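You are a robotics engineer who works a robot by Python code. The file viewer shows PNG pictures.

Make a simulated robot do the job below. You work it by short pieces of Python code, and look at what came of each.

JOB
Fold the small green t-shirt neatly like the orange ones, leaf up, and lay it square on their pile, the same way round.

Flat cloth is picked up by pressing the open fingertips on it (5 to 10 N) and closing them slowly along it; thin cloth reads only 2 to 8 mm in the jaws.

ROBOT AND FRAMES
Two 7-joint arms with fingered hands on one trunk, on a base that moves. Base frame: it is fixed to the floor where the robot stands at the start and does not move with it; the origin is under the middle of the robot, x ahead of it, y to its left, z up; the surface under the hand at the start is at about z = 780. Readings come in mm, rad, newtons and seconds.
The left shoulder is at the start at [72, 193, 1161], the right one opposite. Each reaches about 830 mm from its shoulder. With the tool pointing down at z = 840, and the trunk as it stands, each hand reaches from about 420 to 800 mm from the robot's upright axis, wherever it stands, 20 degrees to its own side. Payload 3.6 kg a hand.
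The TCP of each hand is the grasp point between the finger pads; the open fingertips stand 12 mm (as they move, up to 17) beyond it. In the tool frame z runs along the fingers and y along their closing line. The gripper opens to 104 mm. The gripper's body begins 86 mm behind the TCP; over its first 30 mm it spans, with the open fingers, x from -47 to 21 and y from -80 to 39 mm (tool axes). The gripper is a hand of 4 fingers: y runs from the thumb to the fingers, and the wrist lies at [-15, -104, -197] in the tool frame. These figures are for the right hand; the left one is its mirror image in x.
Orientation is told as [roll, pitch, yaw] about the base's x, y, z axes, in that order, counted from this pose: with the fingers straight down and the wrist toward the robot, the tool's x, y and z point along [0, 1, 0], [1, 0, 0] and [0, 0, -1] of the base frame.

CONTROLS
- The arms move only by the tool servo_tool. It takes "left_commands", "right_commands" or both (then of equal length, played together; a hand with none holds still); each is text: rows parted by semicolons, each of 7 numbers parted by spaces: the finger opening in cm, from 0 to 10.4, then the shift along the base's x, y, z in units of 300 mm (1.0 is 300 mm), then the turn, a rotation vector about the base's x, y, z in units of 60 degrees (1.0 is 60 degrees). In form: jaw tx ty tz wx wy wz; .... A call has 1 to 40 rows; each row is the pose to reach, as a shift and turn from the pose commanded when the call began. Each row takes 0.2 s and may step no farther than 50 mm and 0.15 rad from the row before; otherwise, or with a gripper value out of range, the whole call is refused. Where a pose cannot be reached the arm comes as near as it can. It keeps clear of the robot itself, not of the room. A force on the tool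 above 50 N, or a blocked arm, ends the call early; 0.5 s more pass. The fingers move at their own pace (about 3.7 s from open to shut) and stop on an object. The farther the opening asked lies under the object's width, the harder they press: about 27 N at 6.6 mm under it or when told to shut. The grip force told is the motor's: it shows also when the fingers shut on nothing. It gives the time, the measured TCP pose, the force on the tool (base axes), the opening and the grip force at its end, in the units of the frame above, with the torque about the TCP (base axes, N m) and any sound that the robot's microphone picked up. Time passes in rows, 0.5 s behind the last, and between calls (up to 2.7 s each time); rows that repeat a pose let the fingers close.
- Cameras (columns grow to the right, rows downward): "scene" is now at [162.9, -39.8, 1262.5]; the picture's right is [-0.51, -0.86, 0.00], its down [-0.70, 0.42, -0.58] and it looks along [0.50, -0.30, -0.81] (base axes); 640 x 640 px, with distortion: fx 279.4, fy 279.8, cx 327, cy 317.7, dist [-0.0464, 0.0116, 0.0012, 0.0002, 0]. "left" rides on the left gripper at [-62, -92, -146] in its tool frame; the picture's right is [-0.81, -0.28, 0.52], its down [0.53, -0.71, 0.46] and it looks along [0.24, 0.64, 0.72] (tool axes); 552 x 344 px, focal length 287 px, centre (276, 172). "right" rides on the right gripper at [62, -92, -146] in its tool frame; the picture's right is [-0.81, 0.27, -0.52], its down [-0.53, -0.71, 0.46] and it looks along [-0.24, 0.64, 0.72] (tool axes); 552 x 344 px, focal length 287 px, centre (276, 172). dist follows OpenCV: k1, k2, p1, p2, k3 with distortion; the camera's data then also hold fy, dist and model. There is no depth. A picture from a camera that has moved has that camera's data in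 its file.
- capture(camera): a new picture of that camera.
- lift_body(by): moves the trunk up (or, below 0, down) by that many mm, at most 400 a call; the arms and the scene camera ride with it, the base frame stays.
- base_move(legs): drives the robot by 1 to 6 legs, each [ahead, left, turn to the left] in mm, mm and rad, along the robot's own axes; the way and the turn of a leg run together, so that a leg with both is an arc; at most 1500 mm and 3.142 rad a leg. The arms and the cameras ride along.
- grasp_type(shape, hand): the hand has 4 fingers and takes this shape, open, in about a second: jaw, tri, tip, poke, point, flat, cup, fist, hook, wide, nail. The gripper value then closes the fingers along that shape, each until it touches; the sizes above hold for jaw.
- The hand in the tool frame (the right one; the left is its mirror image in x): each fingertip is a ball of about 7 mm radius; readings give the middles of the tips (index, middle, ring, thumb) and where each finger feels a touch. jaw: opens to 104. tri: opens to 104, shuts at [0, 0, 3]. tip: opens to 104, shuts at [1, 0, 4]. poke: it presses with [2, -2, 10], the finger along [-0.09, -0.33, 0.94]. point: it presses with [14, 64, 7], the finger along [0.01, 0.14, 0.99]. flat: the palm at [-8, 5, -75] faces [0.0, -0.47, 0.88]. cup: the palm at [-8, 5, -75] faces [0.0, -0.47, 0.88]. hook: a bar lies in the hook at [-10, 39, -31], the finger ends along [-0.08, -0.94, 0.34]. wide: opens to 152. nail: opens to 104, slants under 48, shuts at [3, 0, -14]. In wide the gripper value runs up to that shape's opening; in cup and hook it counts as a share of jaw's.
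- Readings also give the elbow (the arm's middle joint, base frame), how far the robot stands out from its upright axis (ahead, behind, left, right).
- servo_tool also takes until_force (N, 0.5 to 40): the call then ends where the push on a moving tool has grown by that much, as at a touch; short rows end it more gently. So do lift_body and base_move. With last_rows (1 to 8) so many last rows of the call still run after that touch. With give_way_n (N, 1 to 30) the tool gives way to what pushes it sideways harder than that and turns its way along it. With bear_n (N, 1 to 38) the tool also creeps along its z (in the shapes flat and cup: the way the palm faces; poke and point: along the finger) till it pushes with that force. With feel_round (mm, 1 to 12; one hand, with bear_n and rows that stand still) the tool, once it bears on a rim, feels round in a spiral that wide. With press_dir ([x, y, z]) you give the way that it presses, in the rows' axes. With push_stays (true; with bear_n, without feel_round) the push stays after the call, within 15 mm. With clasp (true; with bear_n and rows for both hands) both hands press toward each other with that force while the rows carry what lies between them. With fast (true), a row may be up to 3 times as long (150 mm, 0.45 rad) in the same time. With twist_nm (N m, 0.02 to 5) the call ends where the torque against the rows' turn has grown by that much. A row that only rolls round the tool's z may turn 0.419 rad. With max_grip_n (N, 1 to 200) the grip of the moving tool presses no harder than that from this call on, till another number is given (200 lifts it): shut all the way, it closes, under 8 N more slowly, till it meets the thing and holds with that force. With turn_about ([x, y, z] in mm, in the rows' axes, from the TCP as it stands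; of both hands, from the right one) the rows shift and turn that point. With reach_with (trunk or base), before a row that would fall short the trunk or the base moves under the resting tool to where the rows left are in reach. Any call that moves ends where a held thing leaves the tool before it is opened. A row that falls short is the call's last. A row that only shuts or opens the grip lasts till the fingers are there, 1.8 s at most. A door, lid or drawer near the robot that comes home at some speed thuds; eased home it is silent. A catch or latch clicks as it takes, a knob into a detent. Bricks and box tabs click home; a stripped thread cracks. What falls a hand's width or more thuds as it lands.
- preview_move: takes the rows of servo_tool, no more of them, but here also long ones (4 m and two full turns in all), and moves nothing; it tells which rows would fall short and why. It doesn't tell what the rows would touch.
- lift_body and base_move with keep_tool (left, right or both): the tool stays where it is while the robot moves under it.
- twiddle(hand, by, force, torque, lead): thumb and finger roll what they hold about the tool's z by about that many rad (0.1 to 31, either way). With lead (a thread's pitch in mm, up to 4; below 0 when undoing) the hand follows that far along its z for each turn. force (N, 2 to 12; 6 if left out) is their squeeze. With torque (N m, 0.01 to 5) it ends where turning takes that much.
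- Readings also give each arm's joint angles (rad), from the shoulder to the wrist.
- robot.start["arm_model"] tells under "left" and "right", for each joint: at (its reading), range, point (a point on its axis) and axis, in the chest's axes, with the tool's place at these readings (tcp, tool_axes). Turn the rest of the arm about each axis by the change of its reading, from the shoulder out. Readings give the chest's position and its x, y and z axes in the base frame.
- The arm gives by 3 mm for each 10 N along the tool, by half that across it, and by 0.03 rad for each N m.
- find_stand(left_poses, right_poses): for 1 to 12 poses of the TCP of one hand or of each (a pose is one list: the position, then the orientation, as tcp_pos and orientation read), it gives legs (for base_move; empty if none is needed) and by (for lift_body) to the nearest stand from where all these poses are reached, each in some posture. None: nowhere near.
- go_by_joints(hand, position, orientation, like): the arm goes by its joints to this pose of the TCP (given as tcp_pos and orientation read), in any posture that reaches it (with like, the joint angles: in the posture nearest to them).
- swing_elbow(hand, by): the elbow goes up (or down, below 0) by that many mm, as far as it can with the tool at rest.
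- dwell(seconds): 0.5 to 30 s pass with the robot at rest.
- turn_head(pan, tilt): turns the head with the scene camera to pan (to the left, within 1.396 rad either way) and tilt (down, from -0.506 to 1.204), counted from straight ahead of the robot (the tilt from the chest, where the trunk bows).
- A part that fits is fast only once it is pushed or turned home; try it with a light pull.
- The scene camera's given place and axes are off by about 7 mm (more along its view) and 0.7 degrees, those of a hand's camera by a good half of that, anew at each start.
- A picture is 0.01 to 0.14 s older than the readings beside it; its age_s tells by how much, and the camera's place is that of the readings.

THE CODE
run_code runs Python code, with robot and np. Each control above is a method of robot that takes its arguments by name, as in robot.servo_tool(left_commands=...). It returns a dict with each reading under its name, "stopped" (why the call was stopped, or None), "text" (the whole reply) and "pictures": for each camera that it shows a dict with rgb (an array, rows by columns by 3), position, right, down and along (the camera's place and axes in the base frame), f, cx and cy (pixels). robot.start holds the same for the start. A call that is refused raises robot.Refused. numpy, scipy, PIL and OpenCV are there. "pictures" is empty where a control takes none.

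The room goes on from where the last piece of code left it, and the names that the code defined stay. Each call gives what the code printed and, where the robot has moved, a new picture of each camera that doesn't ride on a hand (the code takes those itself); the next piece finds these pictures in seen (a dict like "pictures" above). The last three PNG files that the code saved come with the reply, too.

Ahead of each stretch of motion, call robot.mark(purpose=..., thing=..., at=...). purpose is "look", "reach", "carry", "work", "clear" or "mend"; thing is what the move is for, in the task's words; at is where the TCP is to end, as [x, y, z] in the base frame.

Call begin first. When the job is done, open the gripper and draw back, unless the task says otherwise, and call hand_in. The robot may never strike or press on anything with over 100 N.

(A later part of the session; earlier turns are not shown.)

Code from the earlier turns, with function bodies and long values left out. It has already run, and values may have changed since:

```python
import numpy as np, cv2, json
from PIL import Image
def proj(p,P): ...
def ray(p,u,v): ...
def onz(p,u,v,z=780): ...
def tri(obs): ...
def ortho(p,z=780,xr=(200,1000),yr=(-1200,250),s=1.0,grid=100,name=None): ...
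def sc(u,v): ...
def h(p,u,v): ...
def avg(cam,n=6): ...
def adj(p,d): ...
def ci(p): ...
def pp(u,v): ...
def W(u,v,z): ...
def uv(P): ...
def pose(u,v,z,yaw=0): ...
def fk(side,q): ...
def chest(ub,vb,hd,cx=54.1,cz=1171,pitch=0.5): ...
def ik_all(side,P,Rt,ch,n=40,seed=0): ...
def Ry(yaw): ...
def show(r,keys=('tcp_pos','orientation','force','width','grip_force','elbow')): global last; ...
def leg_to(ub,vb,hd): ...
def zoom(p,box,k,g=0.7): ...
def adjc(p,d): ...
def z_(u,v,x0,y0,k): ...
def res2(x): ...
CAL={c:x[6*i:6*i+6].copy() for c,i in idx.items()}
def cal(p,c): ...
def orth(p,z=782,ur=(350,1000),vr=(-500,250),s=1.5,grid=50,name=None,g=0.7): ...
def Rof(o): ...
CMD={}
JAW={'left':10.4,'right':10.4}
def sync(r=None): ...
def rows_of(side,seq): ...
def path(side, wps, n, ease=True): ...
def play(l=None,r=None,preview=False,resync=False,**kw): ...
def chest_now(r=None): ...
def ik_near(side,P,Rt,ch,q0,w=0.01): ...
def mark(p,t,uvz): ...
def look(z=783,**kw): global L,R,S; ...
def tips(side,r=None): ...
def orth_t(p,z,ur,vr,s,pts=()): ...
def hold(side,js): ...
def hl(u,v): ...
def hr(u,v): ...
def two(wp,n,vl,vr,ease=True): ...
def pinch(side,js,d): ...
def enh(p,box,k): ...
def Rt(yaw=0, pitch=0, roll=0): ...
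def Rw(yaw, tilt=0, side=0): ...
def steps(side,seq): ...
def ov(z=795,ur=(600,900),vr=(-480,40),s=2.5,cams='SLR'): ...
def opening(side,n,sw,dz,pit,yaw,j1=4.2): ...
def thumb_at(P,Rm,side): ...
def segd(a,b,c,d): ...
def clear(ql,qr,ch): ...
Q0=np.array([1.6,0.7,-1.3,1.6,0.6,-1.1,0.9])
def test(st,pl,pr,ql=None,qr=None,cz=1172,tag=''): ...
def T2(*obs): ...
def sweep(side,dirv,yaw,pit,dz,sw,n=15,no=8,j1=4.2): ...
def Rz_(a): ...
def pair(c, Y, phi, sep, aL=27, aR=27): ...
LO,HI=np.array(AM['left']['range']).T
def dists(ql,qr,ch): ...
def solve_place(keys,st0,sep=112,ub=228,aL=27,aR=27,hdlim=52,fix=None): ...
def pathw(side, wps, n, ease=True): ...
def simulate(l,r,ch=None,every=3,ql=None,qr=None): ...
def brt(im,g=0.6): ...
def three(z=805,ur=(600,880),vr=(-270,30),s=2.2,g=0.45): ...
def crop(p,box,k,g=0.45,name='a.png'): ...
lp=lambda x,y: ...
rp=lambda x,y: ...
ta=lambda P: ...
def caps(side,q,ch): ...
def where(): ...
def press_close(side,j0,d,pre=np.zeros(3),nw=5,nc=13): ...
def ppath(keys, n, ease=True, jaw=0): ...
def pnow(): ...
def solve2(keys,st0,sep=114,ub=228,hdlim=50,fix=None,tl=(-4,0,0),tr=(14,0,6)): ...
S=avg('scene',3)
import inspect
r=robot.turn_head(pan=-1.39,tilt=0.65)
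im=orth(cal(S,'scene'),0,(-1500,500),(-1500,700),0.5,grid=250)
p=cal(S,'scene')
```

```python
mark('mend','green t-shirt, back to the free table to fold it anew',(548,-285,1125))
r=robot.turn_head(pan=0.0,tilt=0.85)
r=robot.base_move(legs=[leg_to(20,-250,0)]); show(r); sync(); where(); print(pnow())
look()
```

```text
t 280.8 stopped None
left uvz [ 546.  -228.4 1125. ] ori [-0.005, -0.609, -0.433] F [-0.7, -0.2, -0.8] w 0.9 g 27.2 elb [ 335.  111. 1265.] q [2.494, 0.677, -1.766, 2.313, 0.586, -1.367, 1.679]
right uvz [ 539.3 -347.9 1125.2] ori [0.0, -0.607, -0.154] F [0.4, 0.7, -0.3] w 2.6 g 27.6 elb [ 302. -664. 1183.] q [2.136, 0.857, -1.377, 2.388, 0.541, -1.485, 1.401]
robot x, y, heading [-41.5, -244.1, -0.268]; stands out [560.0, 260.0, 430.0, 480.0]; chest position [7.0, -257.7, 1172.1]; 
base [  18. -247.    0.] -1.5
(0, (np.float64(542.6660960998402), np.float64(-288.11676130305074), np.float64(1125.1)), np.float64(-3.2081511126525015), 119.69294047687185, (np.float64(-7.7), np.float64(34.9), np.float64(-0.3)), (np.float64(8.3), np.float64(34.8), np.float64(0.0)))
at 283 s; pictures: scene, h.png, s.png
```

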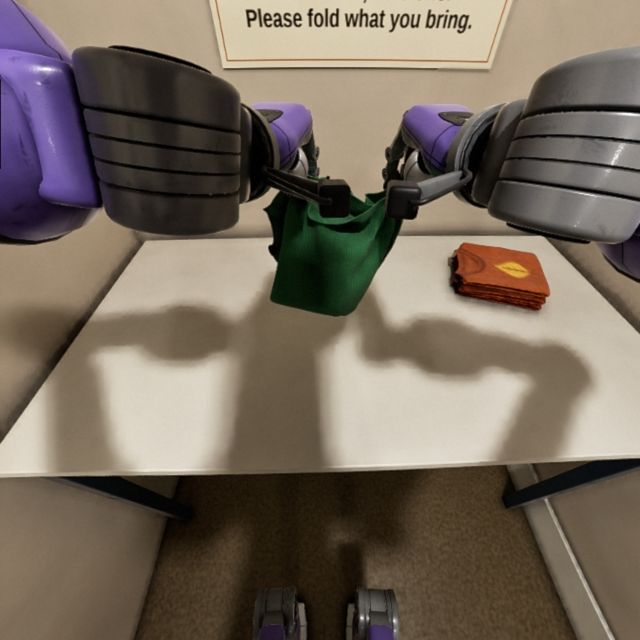

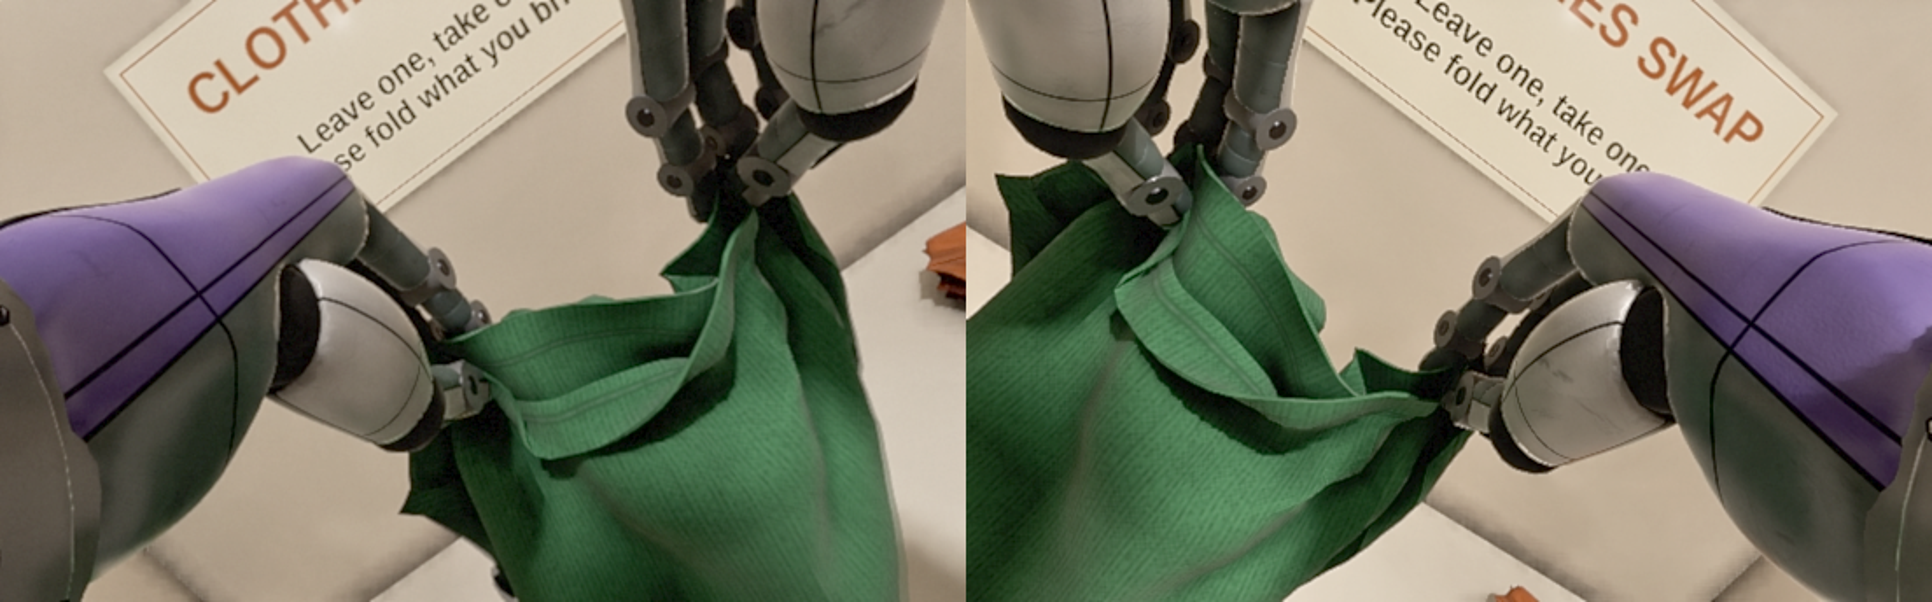

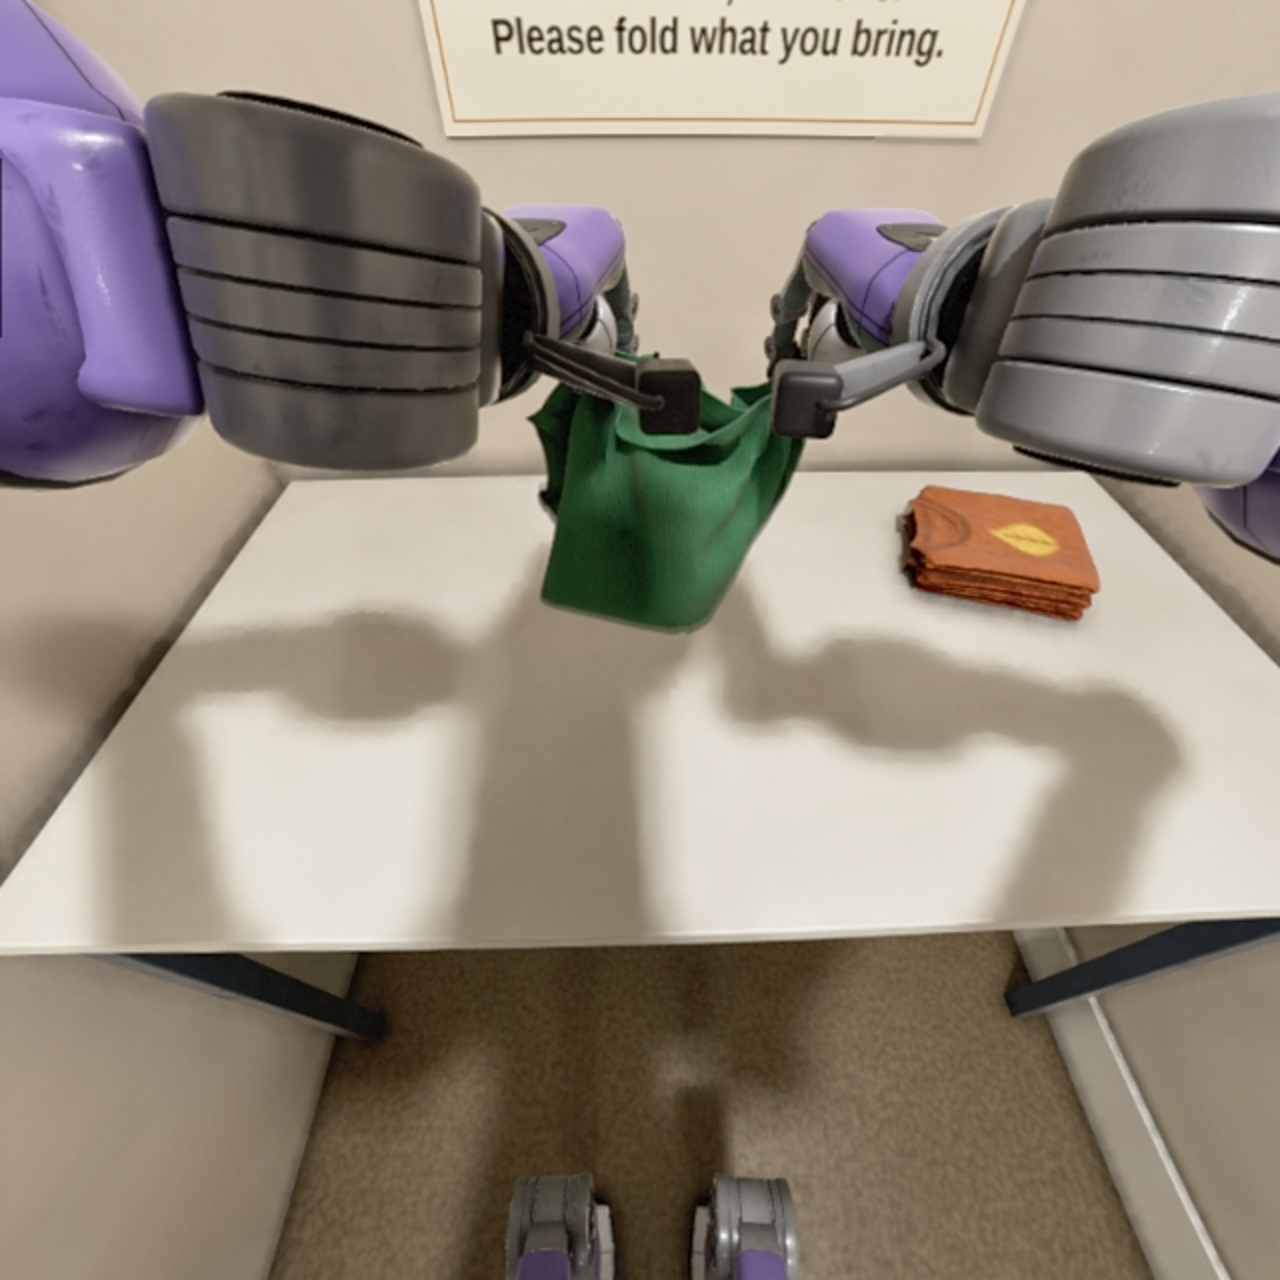

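```python
l=pathw('left',[(0,(0,0,0),(-10.9,34.9,-0.3),0),(1,(580,-200,1030),(-20,42,0),0)],9)
r=pathw('right',[(0,(0,0,0),(5.1,34.8,0),0),(1,(600,-335,1170),(10,48,0),0)],9)
print(steps('left',l),steps('right',r)); simulate(l,r,every=2); play(l,r,preview=True)
```

```text
(np.float64(14.520567605586068), 0.027561132000721734) (np.float64(10.60134960767263), 0.034046743449853645)
0 0.0 [ 2.5  0.7 -1.8  2.3  0.5 -1.3  1.7] 0.0 [ 2.1  0.9 -1.4  2.4  0.5 -1.5  1.4] arm-arm 13 cam/cam vl 170 vr -718 umax 601 zmin 1115
2 0.0 [ 2.4  0.7 -1.8  2.3  0.4 -1.3  1.7] 0.0 [ 2.1  0.9 -1.4  2.3  0.5 -1.4  1.4] arm-arm 36 cam/cam vl 182 vr -718 umax 608 zmin 1115
4 0.0 [ 2.3  0.8 -1.9  2.3  0.2 -1.2  1.7] 0.0 [ 2.1  0.9 -1.4  2.3  0.4 -1.3  1.4] arm-arm 70 cam/cam vl 195 vr -717 umax 624 zmin 1097
6 0.0 [ 2.3  0.8 -1.9  2.3  0.1 -1.1  1.7] 0.0 [ 2.1  0.8 -1.4  2.3  0.3 -1.3  1.4] arm-arm 104 cam/cam vl 205 vr -716 umax 639 zmin 1068
8 0.0 [ 2.2  0.9 -1.9  2.3 -0.  -1.1  1.8] 0.0 [ 2.1  0.8 -1.4  2.2  0.3 -1.2  1.4] arm-arm 123 fing/thumb vl 211 vr -715 umax 649 zmin 1048
every row is in reach
left fingertips at the last pose, as now bent (base frame): [[520.0, -347.0, 1033.0], [531.0, -331.0, 1033.0], [533.0, -311.0, 1032.0], [516.0, -333.0, 1030.0]]
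right fingertips at the last pose, as now bent (base frame): [[513.0, -459.0, 1175.0], [511.0, -481.0, 1175.0], [503.0, -497.0, 1173.0], [504.0, -469.0, 1173.0]]
at 283 s; pictures: scene
```

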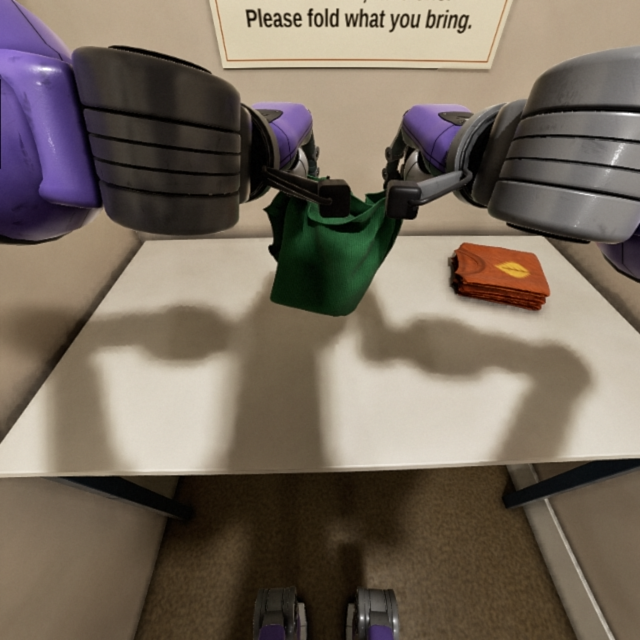

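```python
mark('mend','green t-shirt, let it hang open from one hem corner',(520,-150,1010))
l=pathw('left',[(0,(0,0,0),(-10.9,34.9,-0.3),0),(1,(585,-225,1035),(-20,42,0),0)],8)
r=pathw('right',[(0,(0,0,0),(5.1,34.8,0),0),(1,(600,-335,1110),(10,45,0),0)],8)
c0=dict(CMD); j0=dict(JAW)
CMD['left']=l[-1][:2]; CMD['right']=r[-1][:2]
l2=pathw('left',[(0,(0,0,0),(-20,42,0),0.6),(0.4,(583,-222,1032),(-20,42,0),3.5),(1,(510,-140,1010),(-25,48,0),6)],13)
r2=pathw('right',[(0,(0,0,0),(10,45,0),0),(0.4,(600,-335,1112),(10,45,0),0),(1,(620,-335,1200),(12,55,0),0)],13)
CMD.update(c0)
l+=l2; r+=r2
print(steps('left',l),steps('right',r)); simulate(l,r,every=3)
play(l,r); look()
```

```text
(np.float64(19.548636331228757), 0.030699272079066645) (np.float64(15.8965138513875), 0.031791542200603456)
0 0.0 [ 2.5  0.7 -1.8  2.3  0.5 -1.3  1.7] 0.0 [ 2.1  0.9 -1.4  2.4  0.5 -1.5  1.4] arm-arm 11 cam/cam vl 169 vr -719 umax 602 zmin 1115
3 0.0 [ 2.4  0.7 -1.9  2.3  0.3 -1.2  1.7] 0.0 [ 2.1  0.9 -1.4  2.3  0.4 -1.3  1.4] arm-arm 35 cam/cam vl 179 vr -719 umax 620 zmin 1108
6 0.0 [ 2.2  0.8 -1.9  2.2  0.1 -1.1  1.8] 0.0 [ 2.   0.8 -1.4  2.3  0.2 -1.2  1.4] arm-arm 64 cam/cam vl 188 vr -717 umax 645 zmin 1062
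9 0.0 [ 2.2  0.8 -1.9  2.2  0.  -1.1  1.8] 0.0 [ 2.   0.8 -1.4  2.2  0.2 -1.2  1.4] arm-arm 71 cam/cam vl 190 vr -716 umax 649 zmin 1053
12 0.0 [ 2.2  0.8 -1.9  2.2  0.  -1.1  1.8] 0.0 [ 2.   0.8 -1.4  2.2  0.2 -1.2  1.4] arm-arm 75 cam/cam vl 192 vr -716 umax 649 zmin 1051
15 0.0 [ 2.2  0.9 -2.   2.3 -0.1 -1.1  1.8] 0.0 [ 2.   0.8 -1.4  2.2  0.2 -1.2  1.4] arm-arm 107 fing/thumb vl 213 vr -717 umax 653 zmin 1041
18 0.0 [ 2.1  1.1 -2.   2.4 -0.3 -1.   1.8] 0.0 [ 2.1  0.8 -1.4  2.2  0.2 -1.1  1.4] arm-arm 166 palm/cam vl 259 vr -717 umax 662 zmin 1021
20 0.0 [ 2.1  1.2 -2.   2.5 -0.5 -0.9  1.9] 0.0 [ 2.1  0.8 -1.4  2.2  0.2 -1.1  1.4] arm-arm 196 palm/cam vl 280 vr -716 umax 667 zmin 1009
t 288.2 stopped None
left uvz [ 510.1 -139.4 1009.6] ori [-0.005, -0.836, -0.677] F [-0.8, -0.4, 0.1] w 59.4 g 0.1 elb [ 228.  225. 1153.] q [2.091, 1.227, -2.042, 2.48, -0.471, -0.89, 1.859]
right uvz [ 619.8 -334.8 1199.6] ori [-0.005, -0.96, -0.028] F [0.1, 0.5, -0.8] w 2.6 g 26.9 elb [ 305. -661. 1174.] q [2.094, 0.848, -1.372, 2.164, 0.187, -1.096, 1.393]
robot x, y, heading [-41.7, -244.0, -0.267]; stands out [630.0, 260.0, 540.0, 480.0]; chest position [7.3, -257.6, 1172.4];
at 290 s; pictures: scene, h.png, s.png
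```

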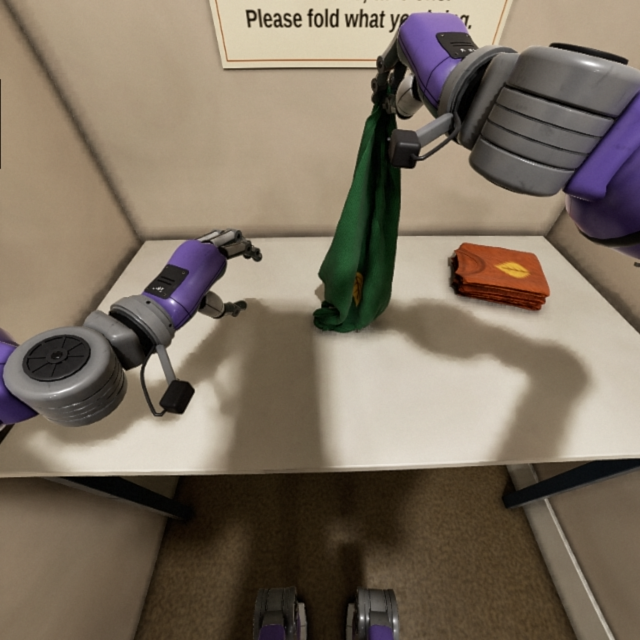

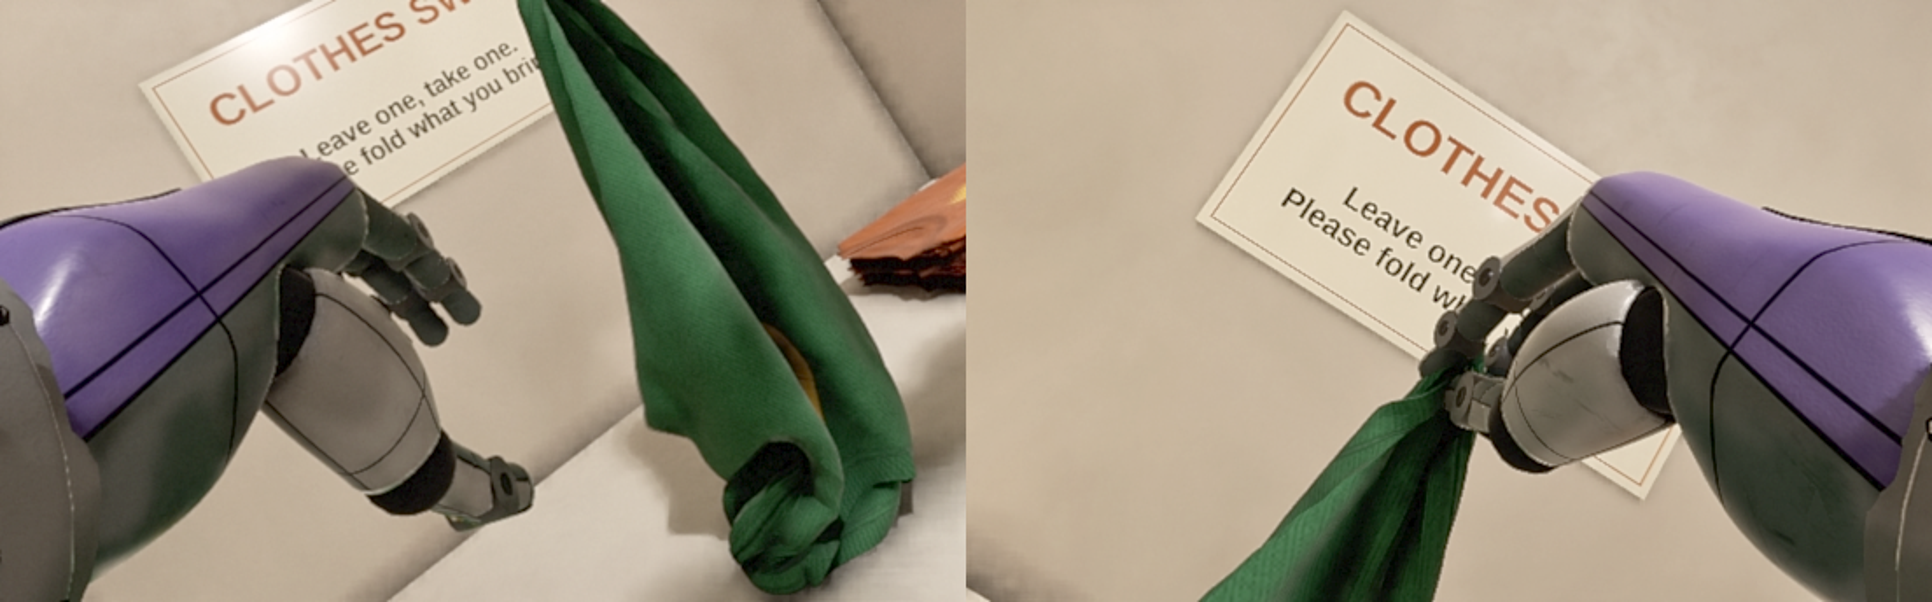

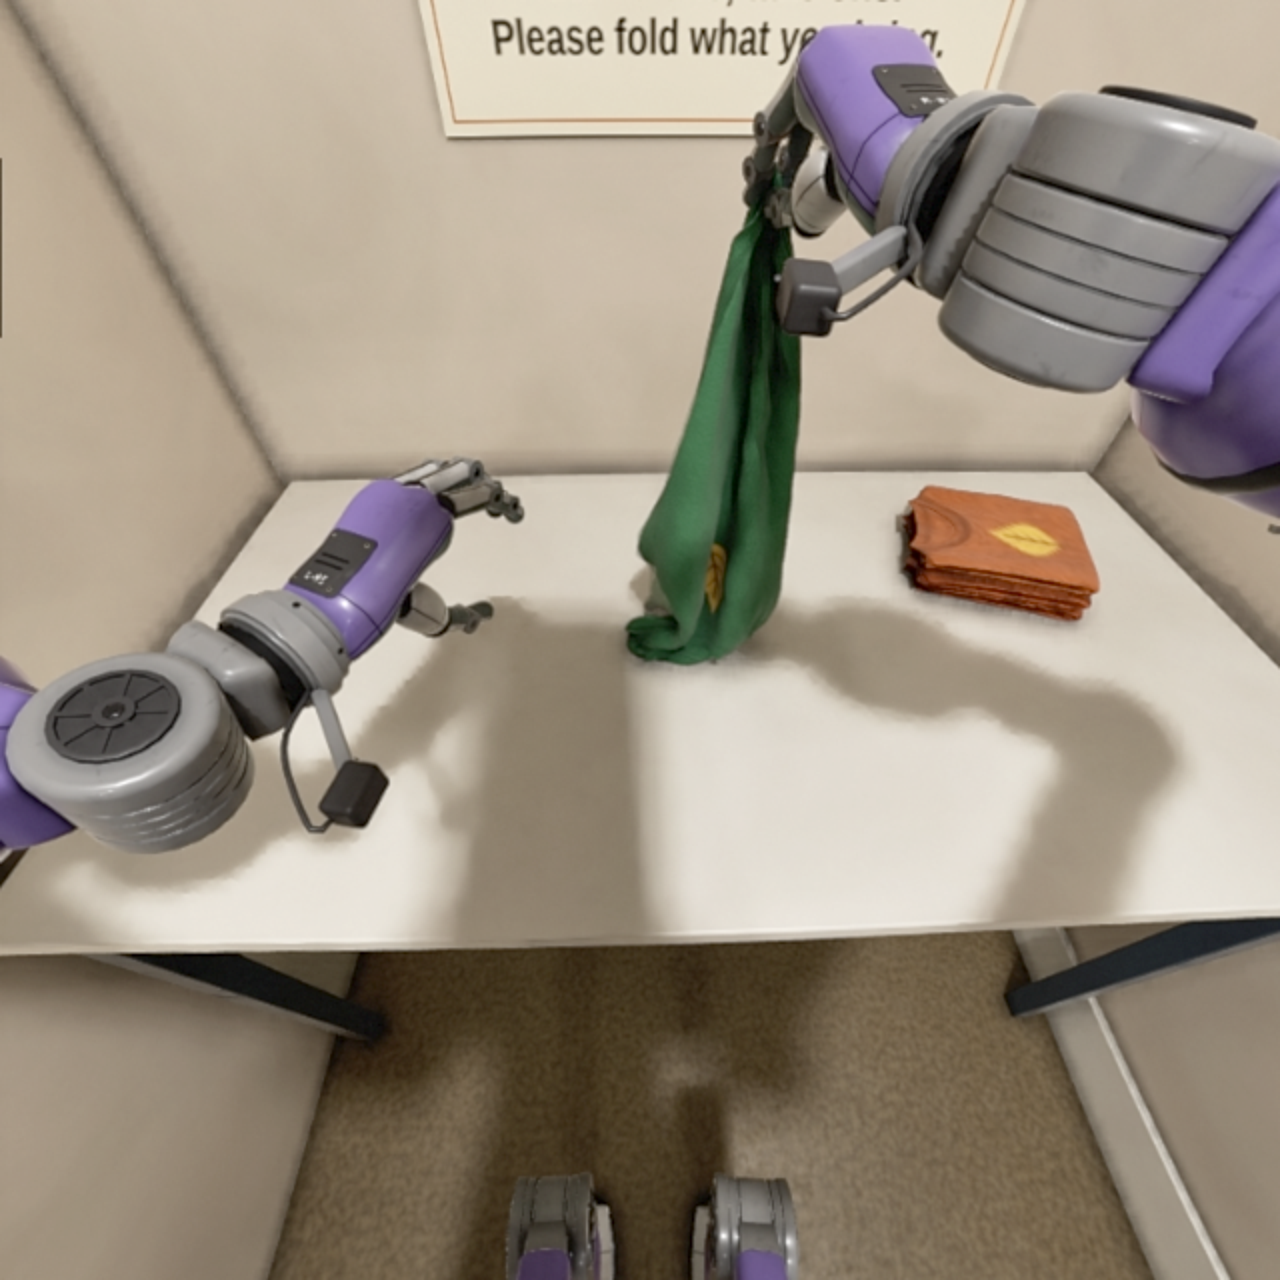

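```python
S=avg('scene',8);L=avg('left',8)
crop(S,(295,170,415,345),6,name='a.png'); crop(L,(310,60,540,344),4,name='b.png')
Sc,Lc=cal(S,'scene'),cal(L,'left')
print(T2((Sc,320,273),(Lc,370,243)))
```

```text
(array([ 677.6, -246.9,  890.7]), array([0.3, 0.3]))
at 290 s; pictures: a.png, b.png
```

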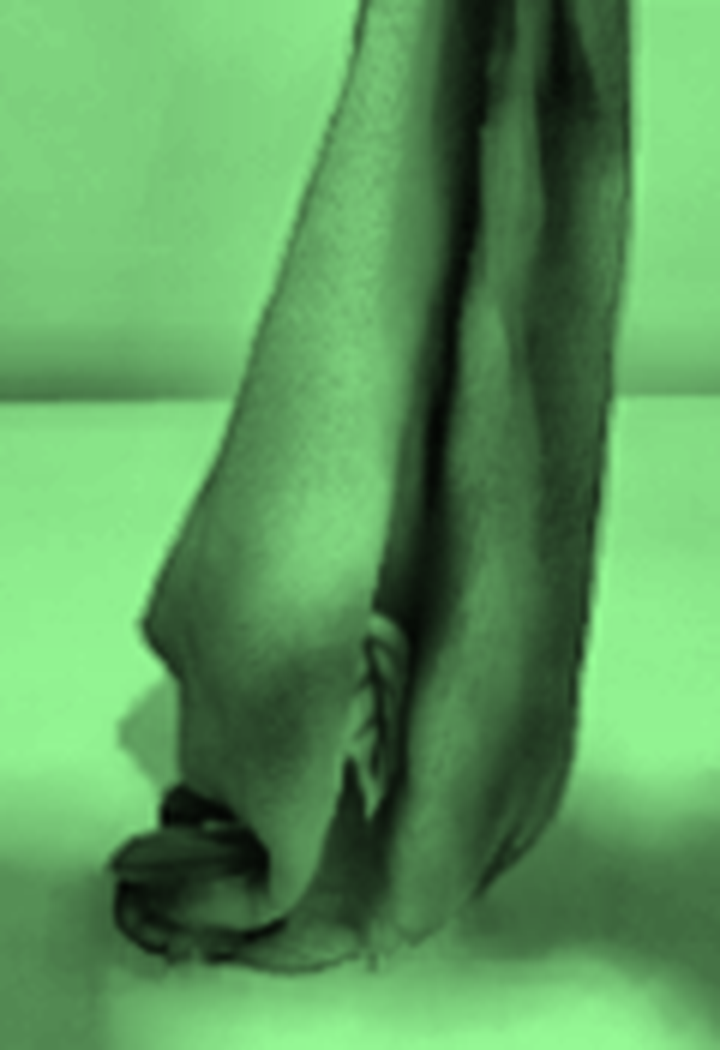

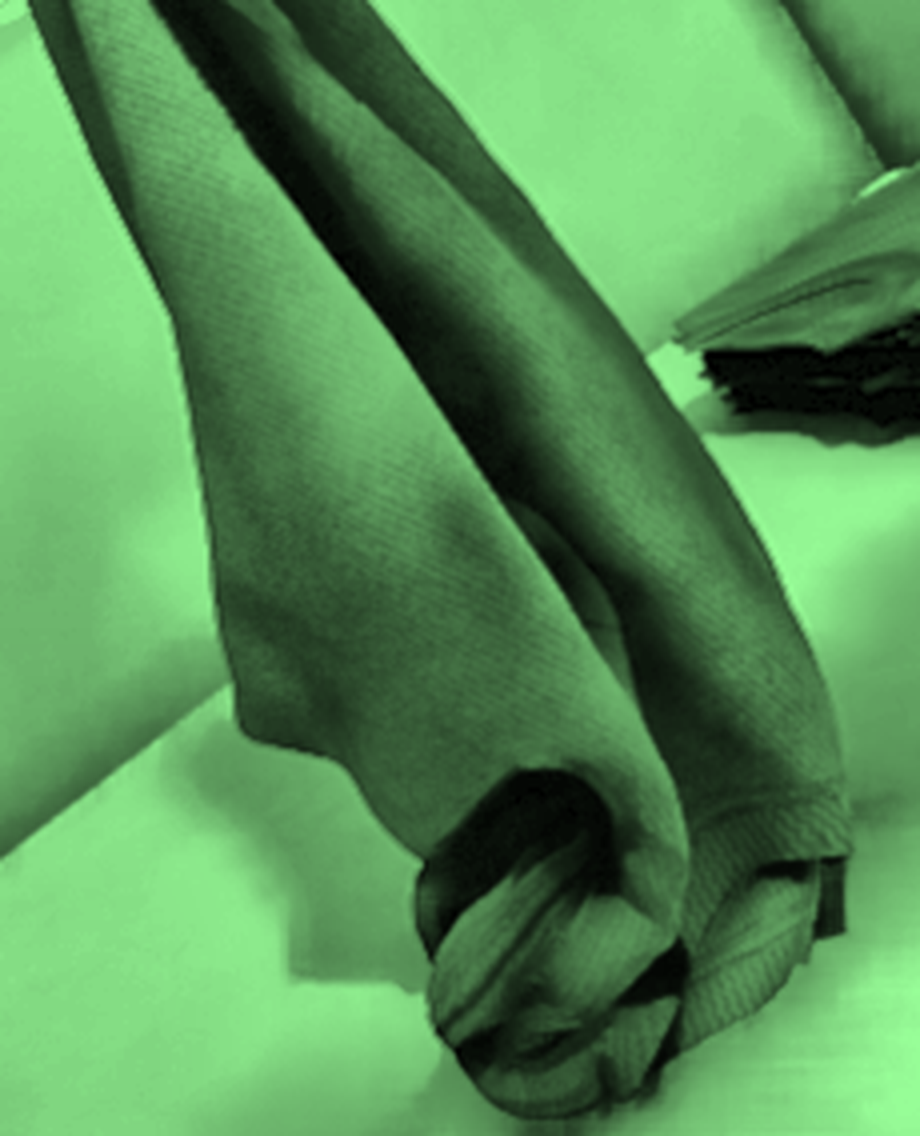

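```python
mark('mend','green t-shirt, lift and turn it to free the second hem corner',(600,-370,1350))
l=pathw('left',[(0,(0,0,0),(-25,48,0),6),(1,(530,-150,1060),(-32,52,0),6)],12)
r=pathw('right',[(0,(0,0,0),(12,55,0),0),(0.55,(612,-345,1310),(28,63,0),0),(1,(600,-370,1350),(52,68,0),0)],12)
print(steps('left',l),steps('right',r)); simulate(l,r,every=3); play(l,r,preview=True)
```

```text
(np.float64(5.673746400082562), 0.014576143167852771) (np.float64(19.74059681758058), 0.08797476578771654)
0 0.0 [ 2.1  1.2 -2.   2.5 -0.5 -0.9  1.9] 0.0 [ 2.1  0.9 -1.4  2.2  0.2 -1.1  1.4] arm-arm 203 palm/cam vl 280 vr -718 umax 666 zmin 1011
3 0.0 [ 2.1  1.2 -2.   2.5 -0.5 -0.8  1.9] 0.0 [ 2.2  0.9 -1.3  2.1  0.3 -0.9  1.3] arm-arm 242 palm/cam vl 282 vr -730 umax 662 zmin 1020
6 0.0 [ 2.2  1.2 -2.   2.4 -0.4 -0.8  1.9] 0.0 [ 2.3  1.  -1.3  2.   0.5 -0.5  1.2] arm-arm 272 fing/thumb vl 283 vr -746 umax 657 zmin 1030
9 0.0 [ 2.2  1.3 -2.   2.4 -0.4 -0.7  1.9] 0.001 [ 2.3  1.  -1.3  1.8  1.6 -0.2  0.2] arm-arm 287 fing/thumb vl 284 vr -754 umax 649 zmin 1040
11 0.0 [ 2.2  1.3 -2.   2.4 -0.4 -0.7  1.9] 0.0 [ 1.9  0.9 -0.8  1.7  2.1 -0.4 -0.4] arm-arm 289 upper/upper vl 284 vr -739 umax 645 zmin 1044
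every row is in reach
left fingertips at the last pose, as now bent (base frame): [[493.0, -296.0, 1087.0], [505.0, -284.0, 1087.0], [515.0, -270.0, 1089.0], [464.0, -258.0, 1028.0]]
right fingertips at the last pose, as now bent (base frame): [[493.0, -490.0, 1358.0], [507.0, -507.0, 1358.0], [512.0, -524.0, 1354.0], [494.0, -503.0, 1353.0]]
at 290 s; pictures: scene
```

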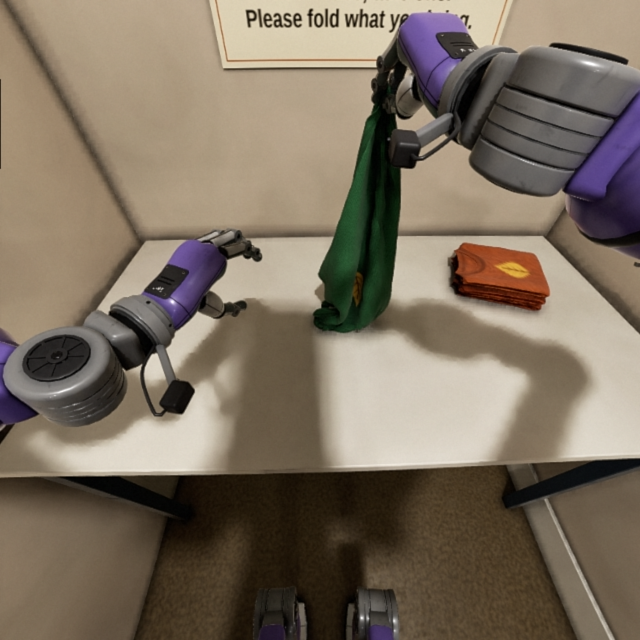

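```python
l=pathw('left',[(0,(0,0,0),(-25,48,0),6),(1,(530,-160,1060),(-30,50,0),6)],12)
r=pathw('right',[(0,(0,0,0),(12,55,0),0),(0.55,(612,-345,1305),(28,48,0),0),(1,(600,-365,1345),(50,42,0),0)],12)
print(steps('left',l),steps('right',r)); simulate(l,r,every=2); play(l,r,preview=True)
```

```text
(np.float64(5.950675426680102), 0.00973610962881663) (np.float64(18.791538016048104), 0.08173483033750435)
0 0.0 [ 2.1  1.2 -2.   2.5 -0.5 -0.9  1.9] 0.0 [ 2.1  0.9 -1.4  2.1  0.3 -1.1  1.4] arm-arm 205 palm/cam vl 280 vr -718 umax 666 zmin 1012
2 0.0 [ 2.1  1.2 -2.   2.5 -0.4 -0.9  1.8] 0.0 [ 2.2  0.9 -1.3  2.1  0.5 -1.   1.3] arm-arm 235 palm/cam vl 280 vr -722 umax 666 zmin 1018
4 0.0 [ 2.1  1.2 -2.   2.5 -0.4 -0.8  1.8] 0.0 [ 2.3  0.9 -1.3  2.   0.7 -0.8  1.1] arm-arm 254 fing/thumb vl 279 vr -728 umax 664 zmin 1026
6 0.0 [ 2.2  1.2 -2.   2.5 -0.4 -0.8  1.8] 0.0 [ 2.4  0.9 -1.3  1.9  1.1 -0.7  0.7] arm-arm 267 fing/thumb vl 278 vr -730 umax 662 zmin 1035
8 0.0 [ 2.2  1.2 -2.   2.4 -0.3 -0.8  1.8] 0.0 [ 2.4  0.9 -1.2  1.7  1.6 -0.7  0.3] arm-arm 278 fing/thumb vl 277 vr -728 umax 657 zmin 1043
10 0.0 [ 2.2  1.2 -2.   2.4 -0.3 -0.8  1.8] 0.0 [ 2.4  0.9 -1.1  1.5  1.8 -0.8 -0. ] arm-arm 285 fing/thumb vl 276 vr -720 umax 653 zmin 1050
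11 0.0 [ 2.2  1.2 -2.   2.4 -0.3 -0.8  1.8] 0.0 [ 2.3  0.8 -1.1  1.5  1.9 -0.9 -0.1] arm-arm 286 fing/thumb vl 276 vr -716 umax 651 zmin 1052
every row is in reach
left fingertips at the last pose, as now bent (base frame): [[492.0, -306.0, 1086.0], [503.0, -293.0, 1086.0], [513.0, -279.0, 1088.0], [461.0, -267.0, 1029.0]]
right fingertips at the last pose, as now bent (base frame): [[497.0, -484.0, 1349.0], [510.0, -501.0, 1349.0], [513.0, -519.0, 1347.0], [496.0, -498.0, 1348.0]]
at 290 s; pictures: scene
```

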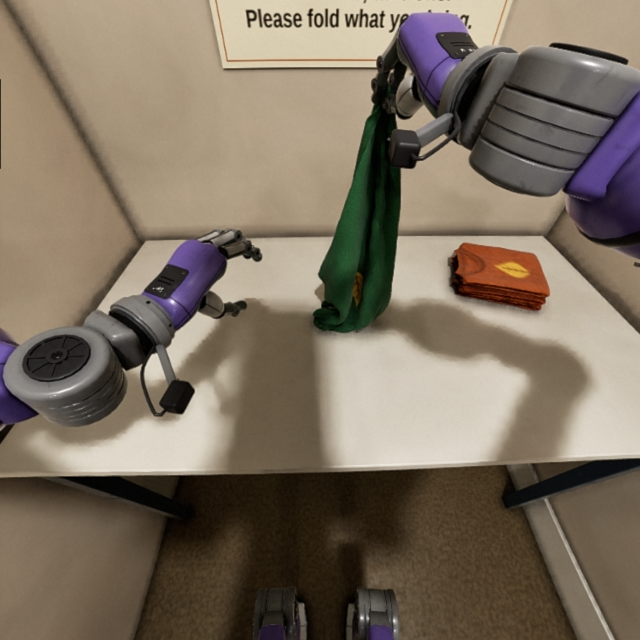

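```python
play(l,r); look()
S=avg('scene',6);L=avg('left',6)
crop(S,(280,0,440,340),4,name='a.png')
```

```text
t 293.2 stopped None
left uvz [ 530.1 -159.7 1060.1] ori [-0.002, -0.878, -0.763] F [-1.0, -0.4, -0.1] w 59.4 g 0.1 elb [ 236.  221. 1170.] q [2.203, 1.199, -1.958, 2.431, -0.326, -0.752, 1.826]
right uvz [ 600.1 -364.7 1345.1] ori [0.002, -0.735, 0.634] F [0.5, 1.1, 0.1] w 2.6 g 26.7 elb [ 287. -664. 1246.] q [2.4, 0.855, -1.194, 1.482, 1.99, -0.838, -0.176]
robot x, y, heading [-41.7, -244.0, -0.267]; stands out [630.0, 260.0, 540.0, 480.0]; chest position [7.1, -257.6, 1172.1];
at 295 s; pictures: scene, h.png, s.png, a.png
```

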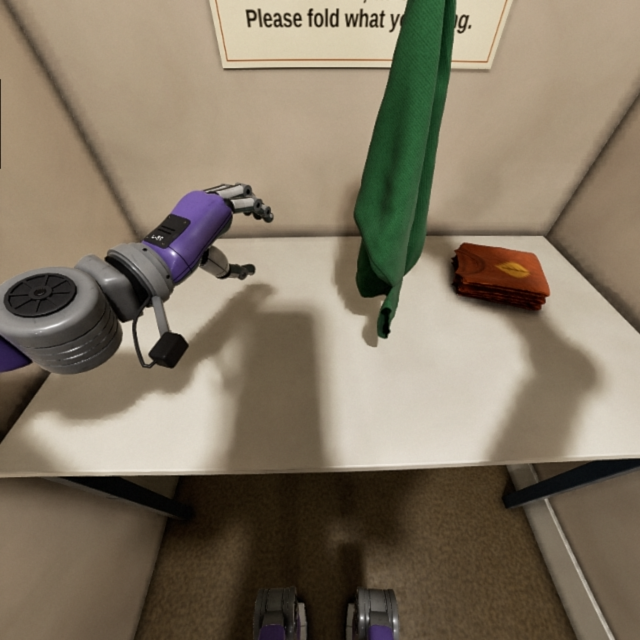

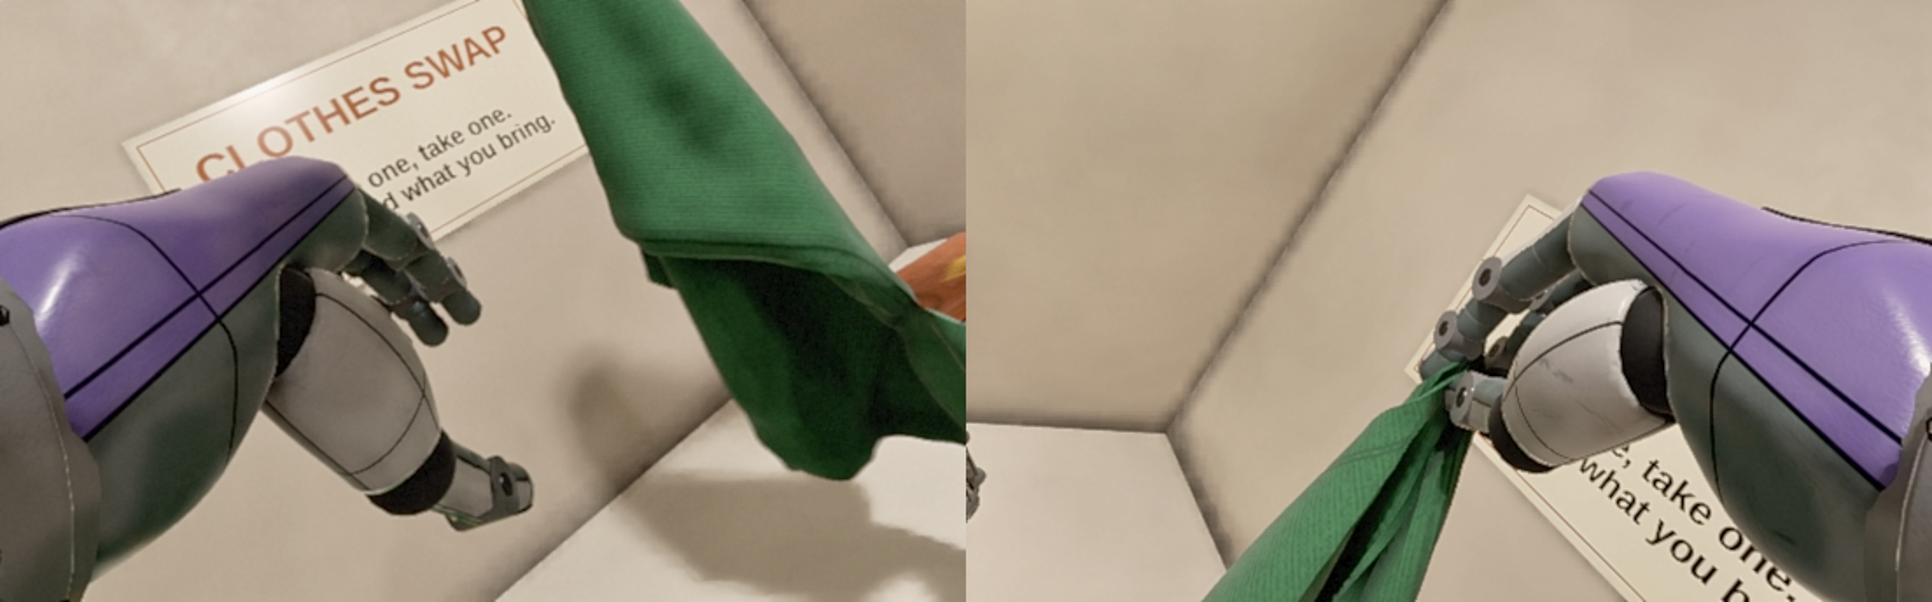

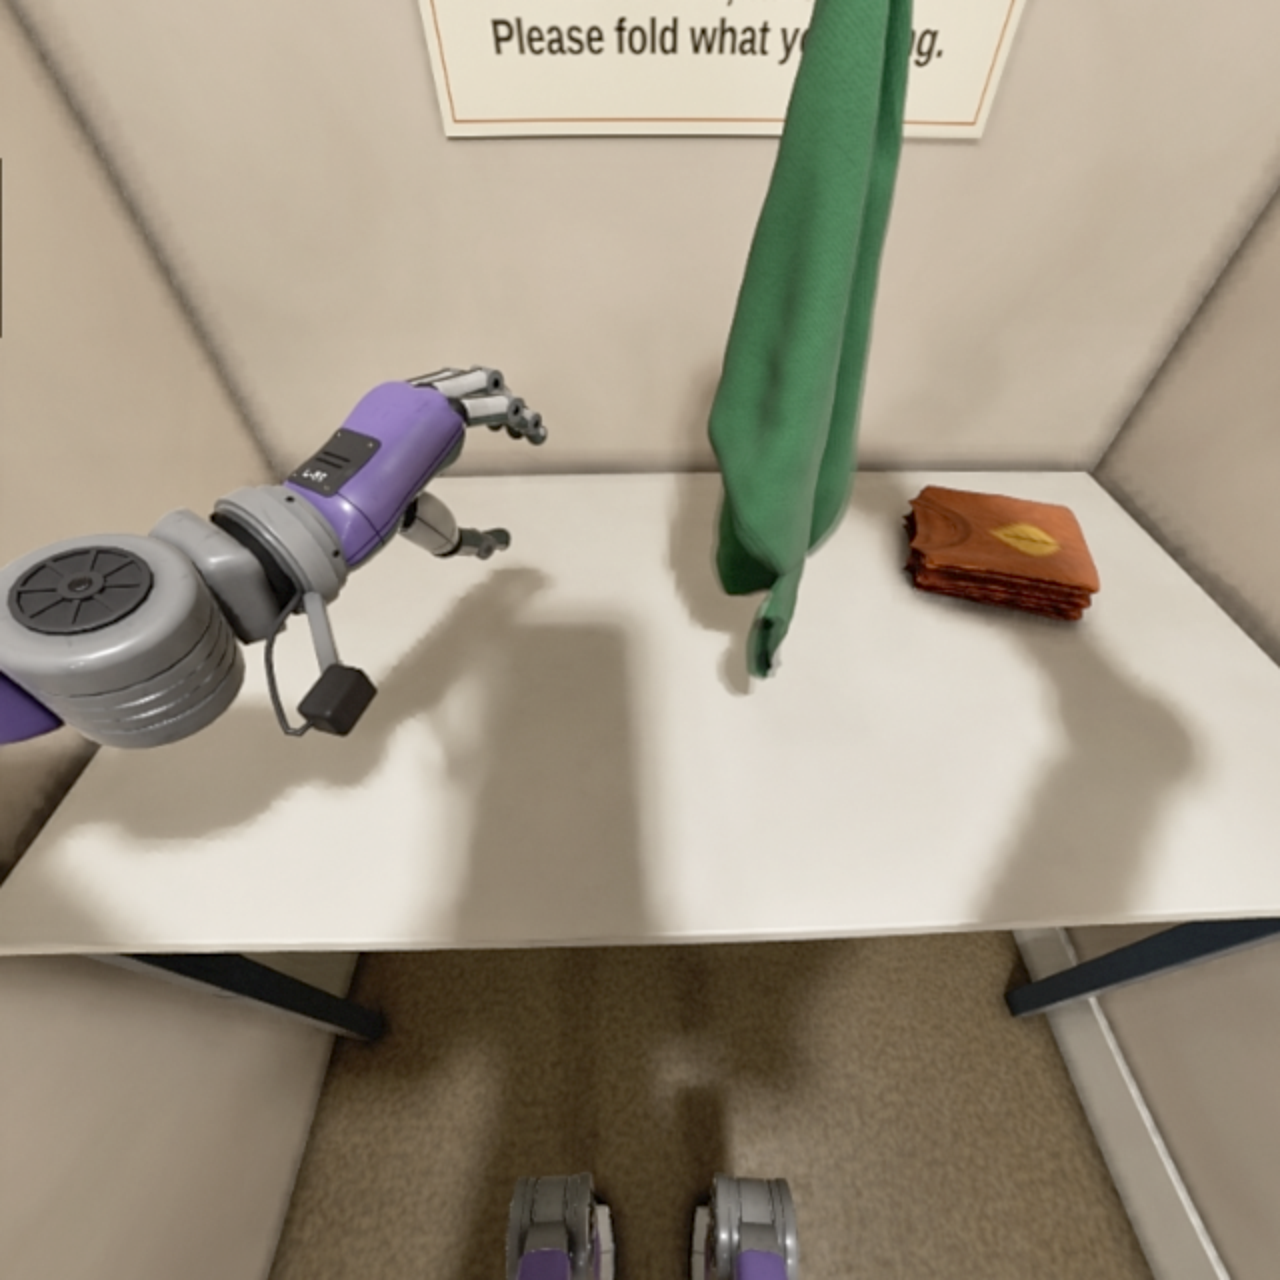

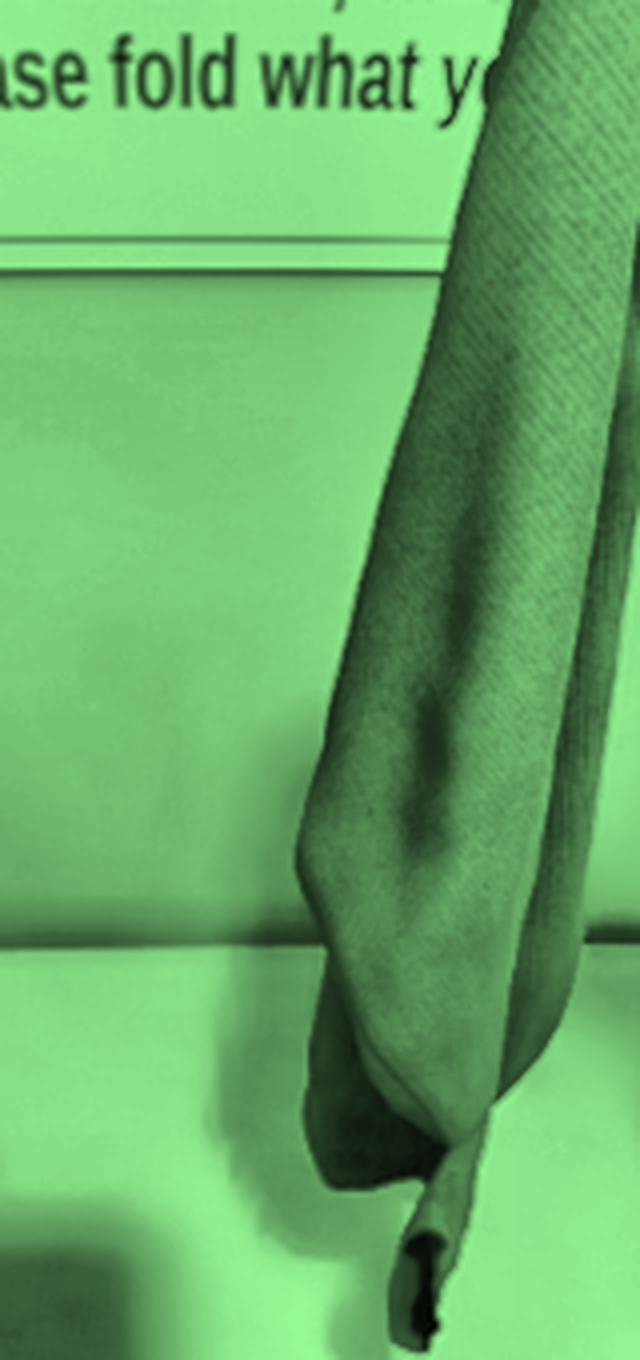

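```python
S=avg('scene',6);L=avg('left',8);R=avg('right',4)
crop(L,(290,0,552,300),4,name='b.png'); crop(S,(330,120,440,345),5,name='a.png')
Image.fromarray(brt(R['rgb'],0.45)[170:344,120:330]).resize((210*5,174*5),Image.LANCZOS).save('c.png')
```

```text
at 295 s; pictures: b.png, a.png, c.png
```

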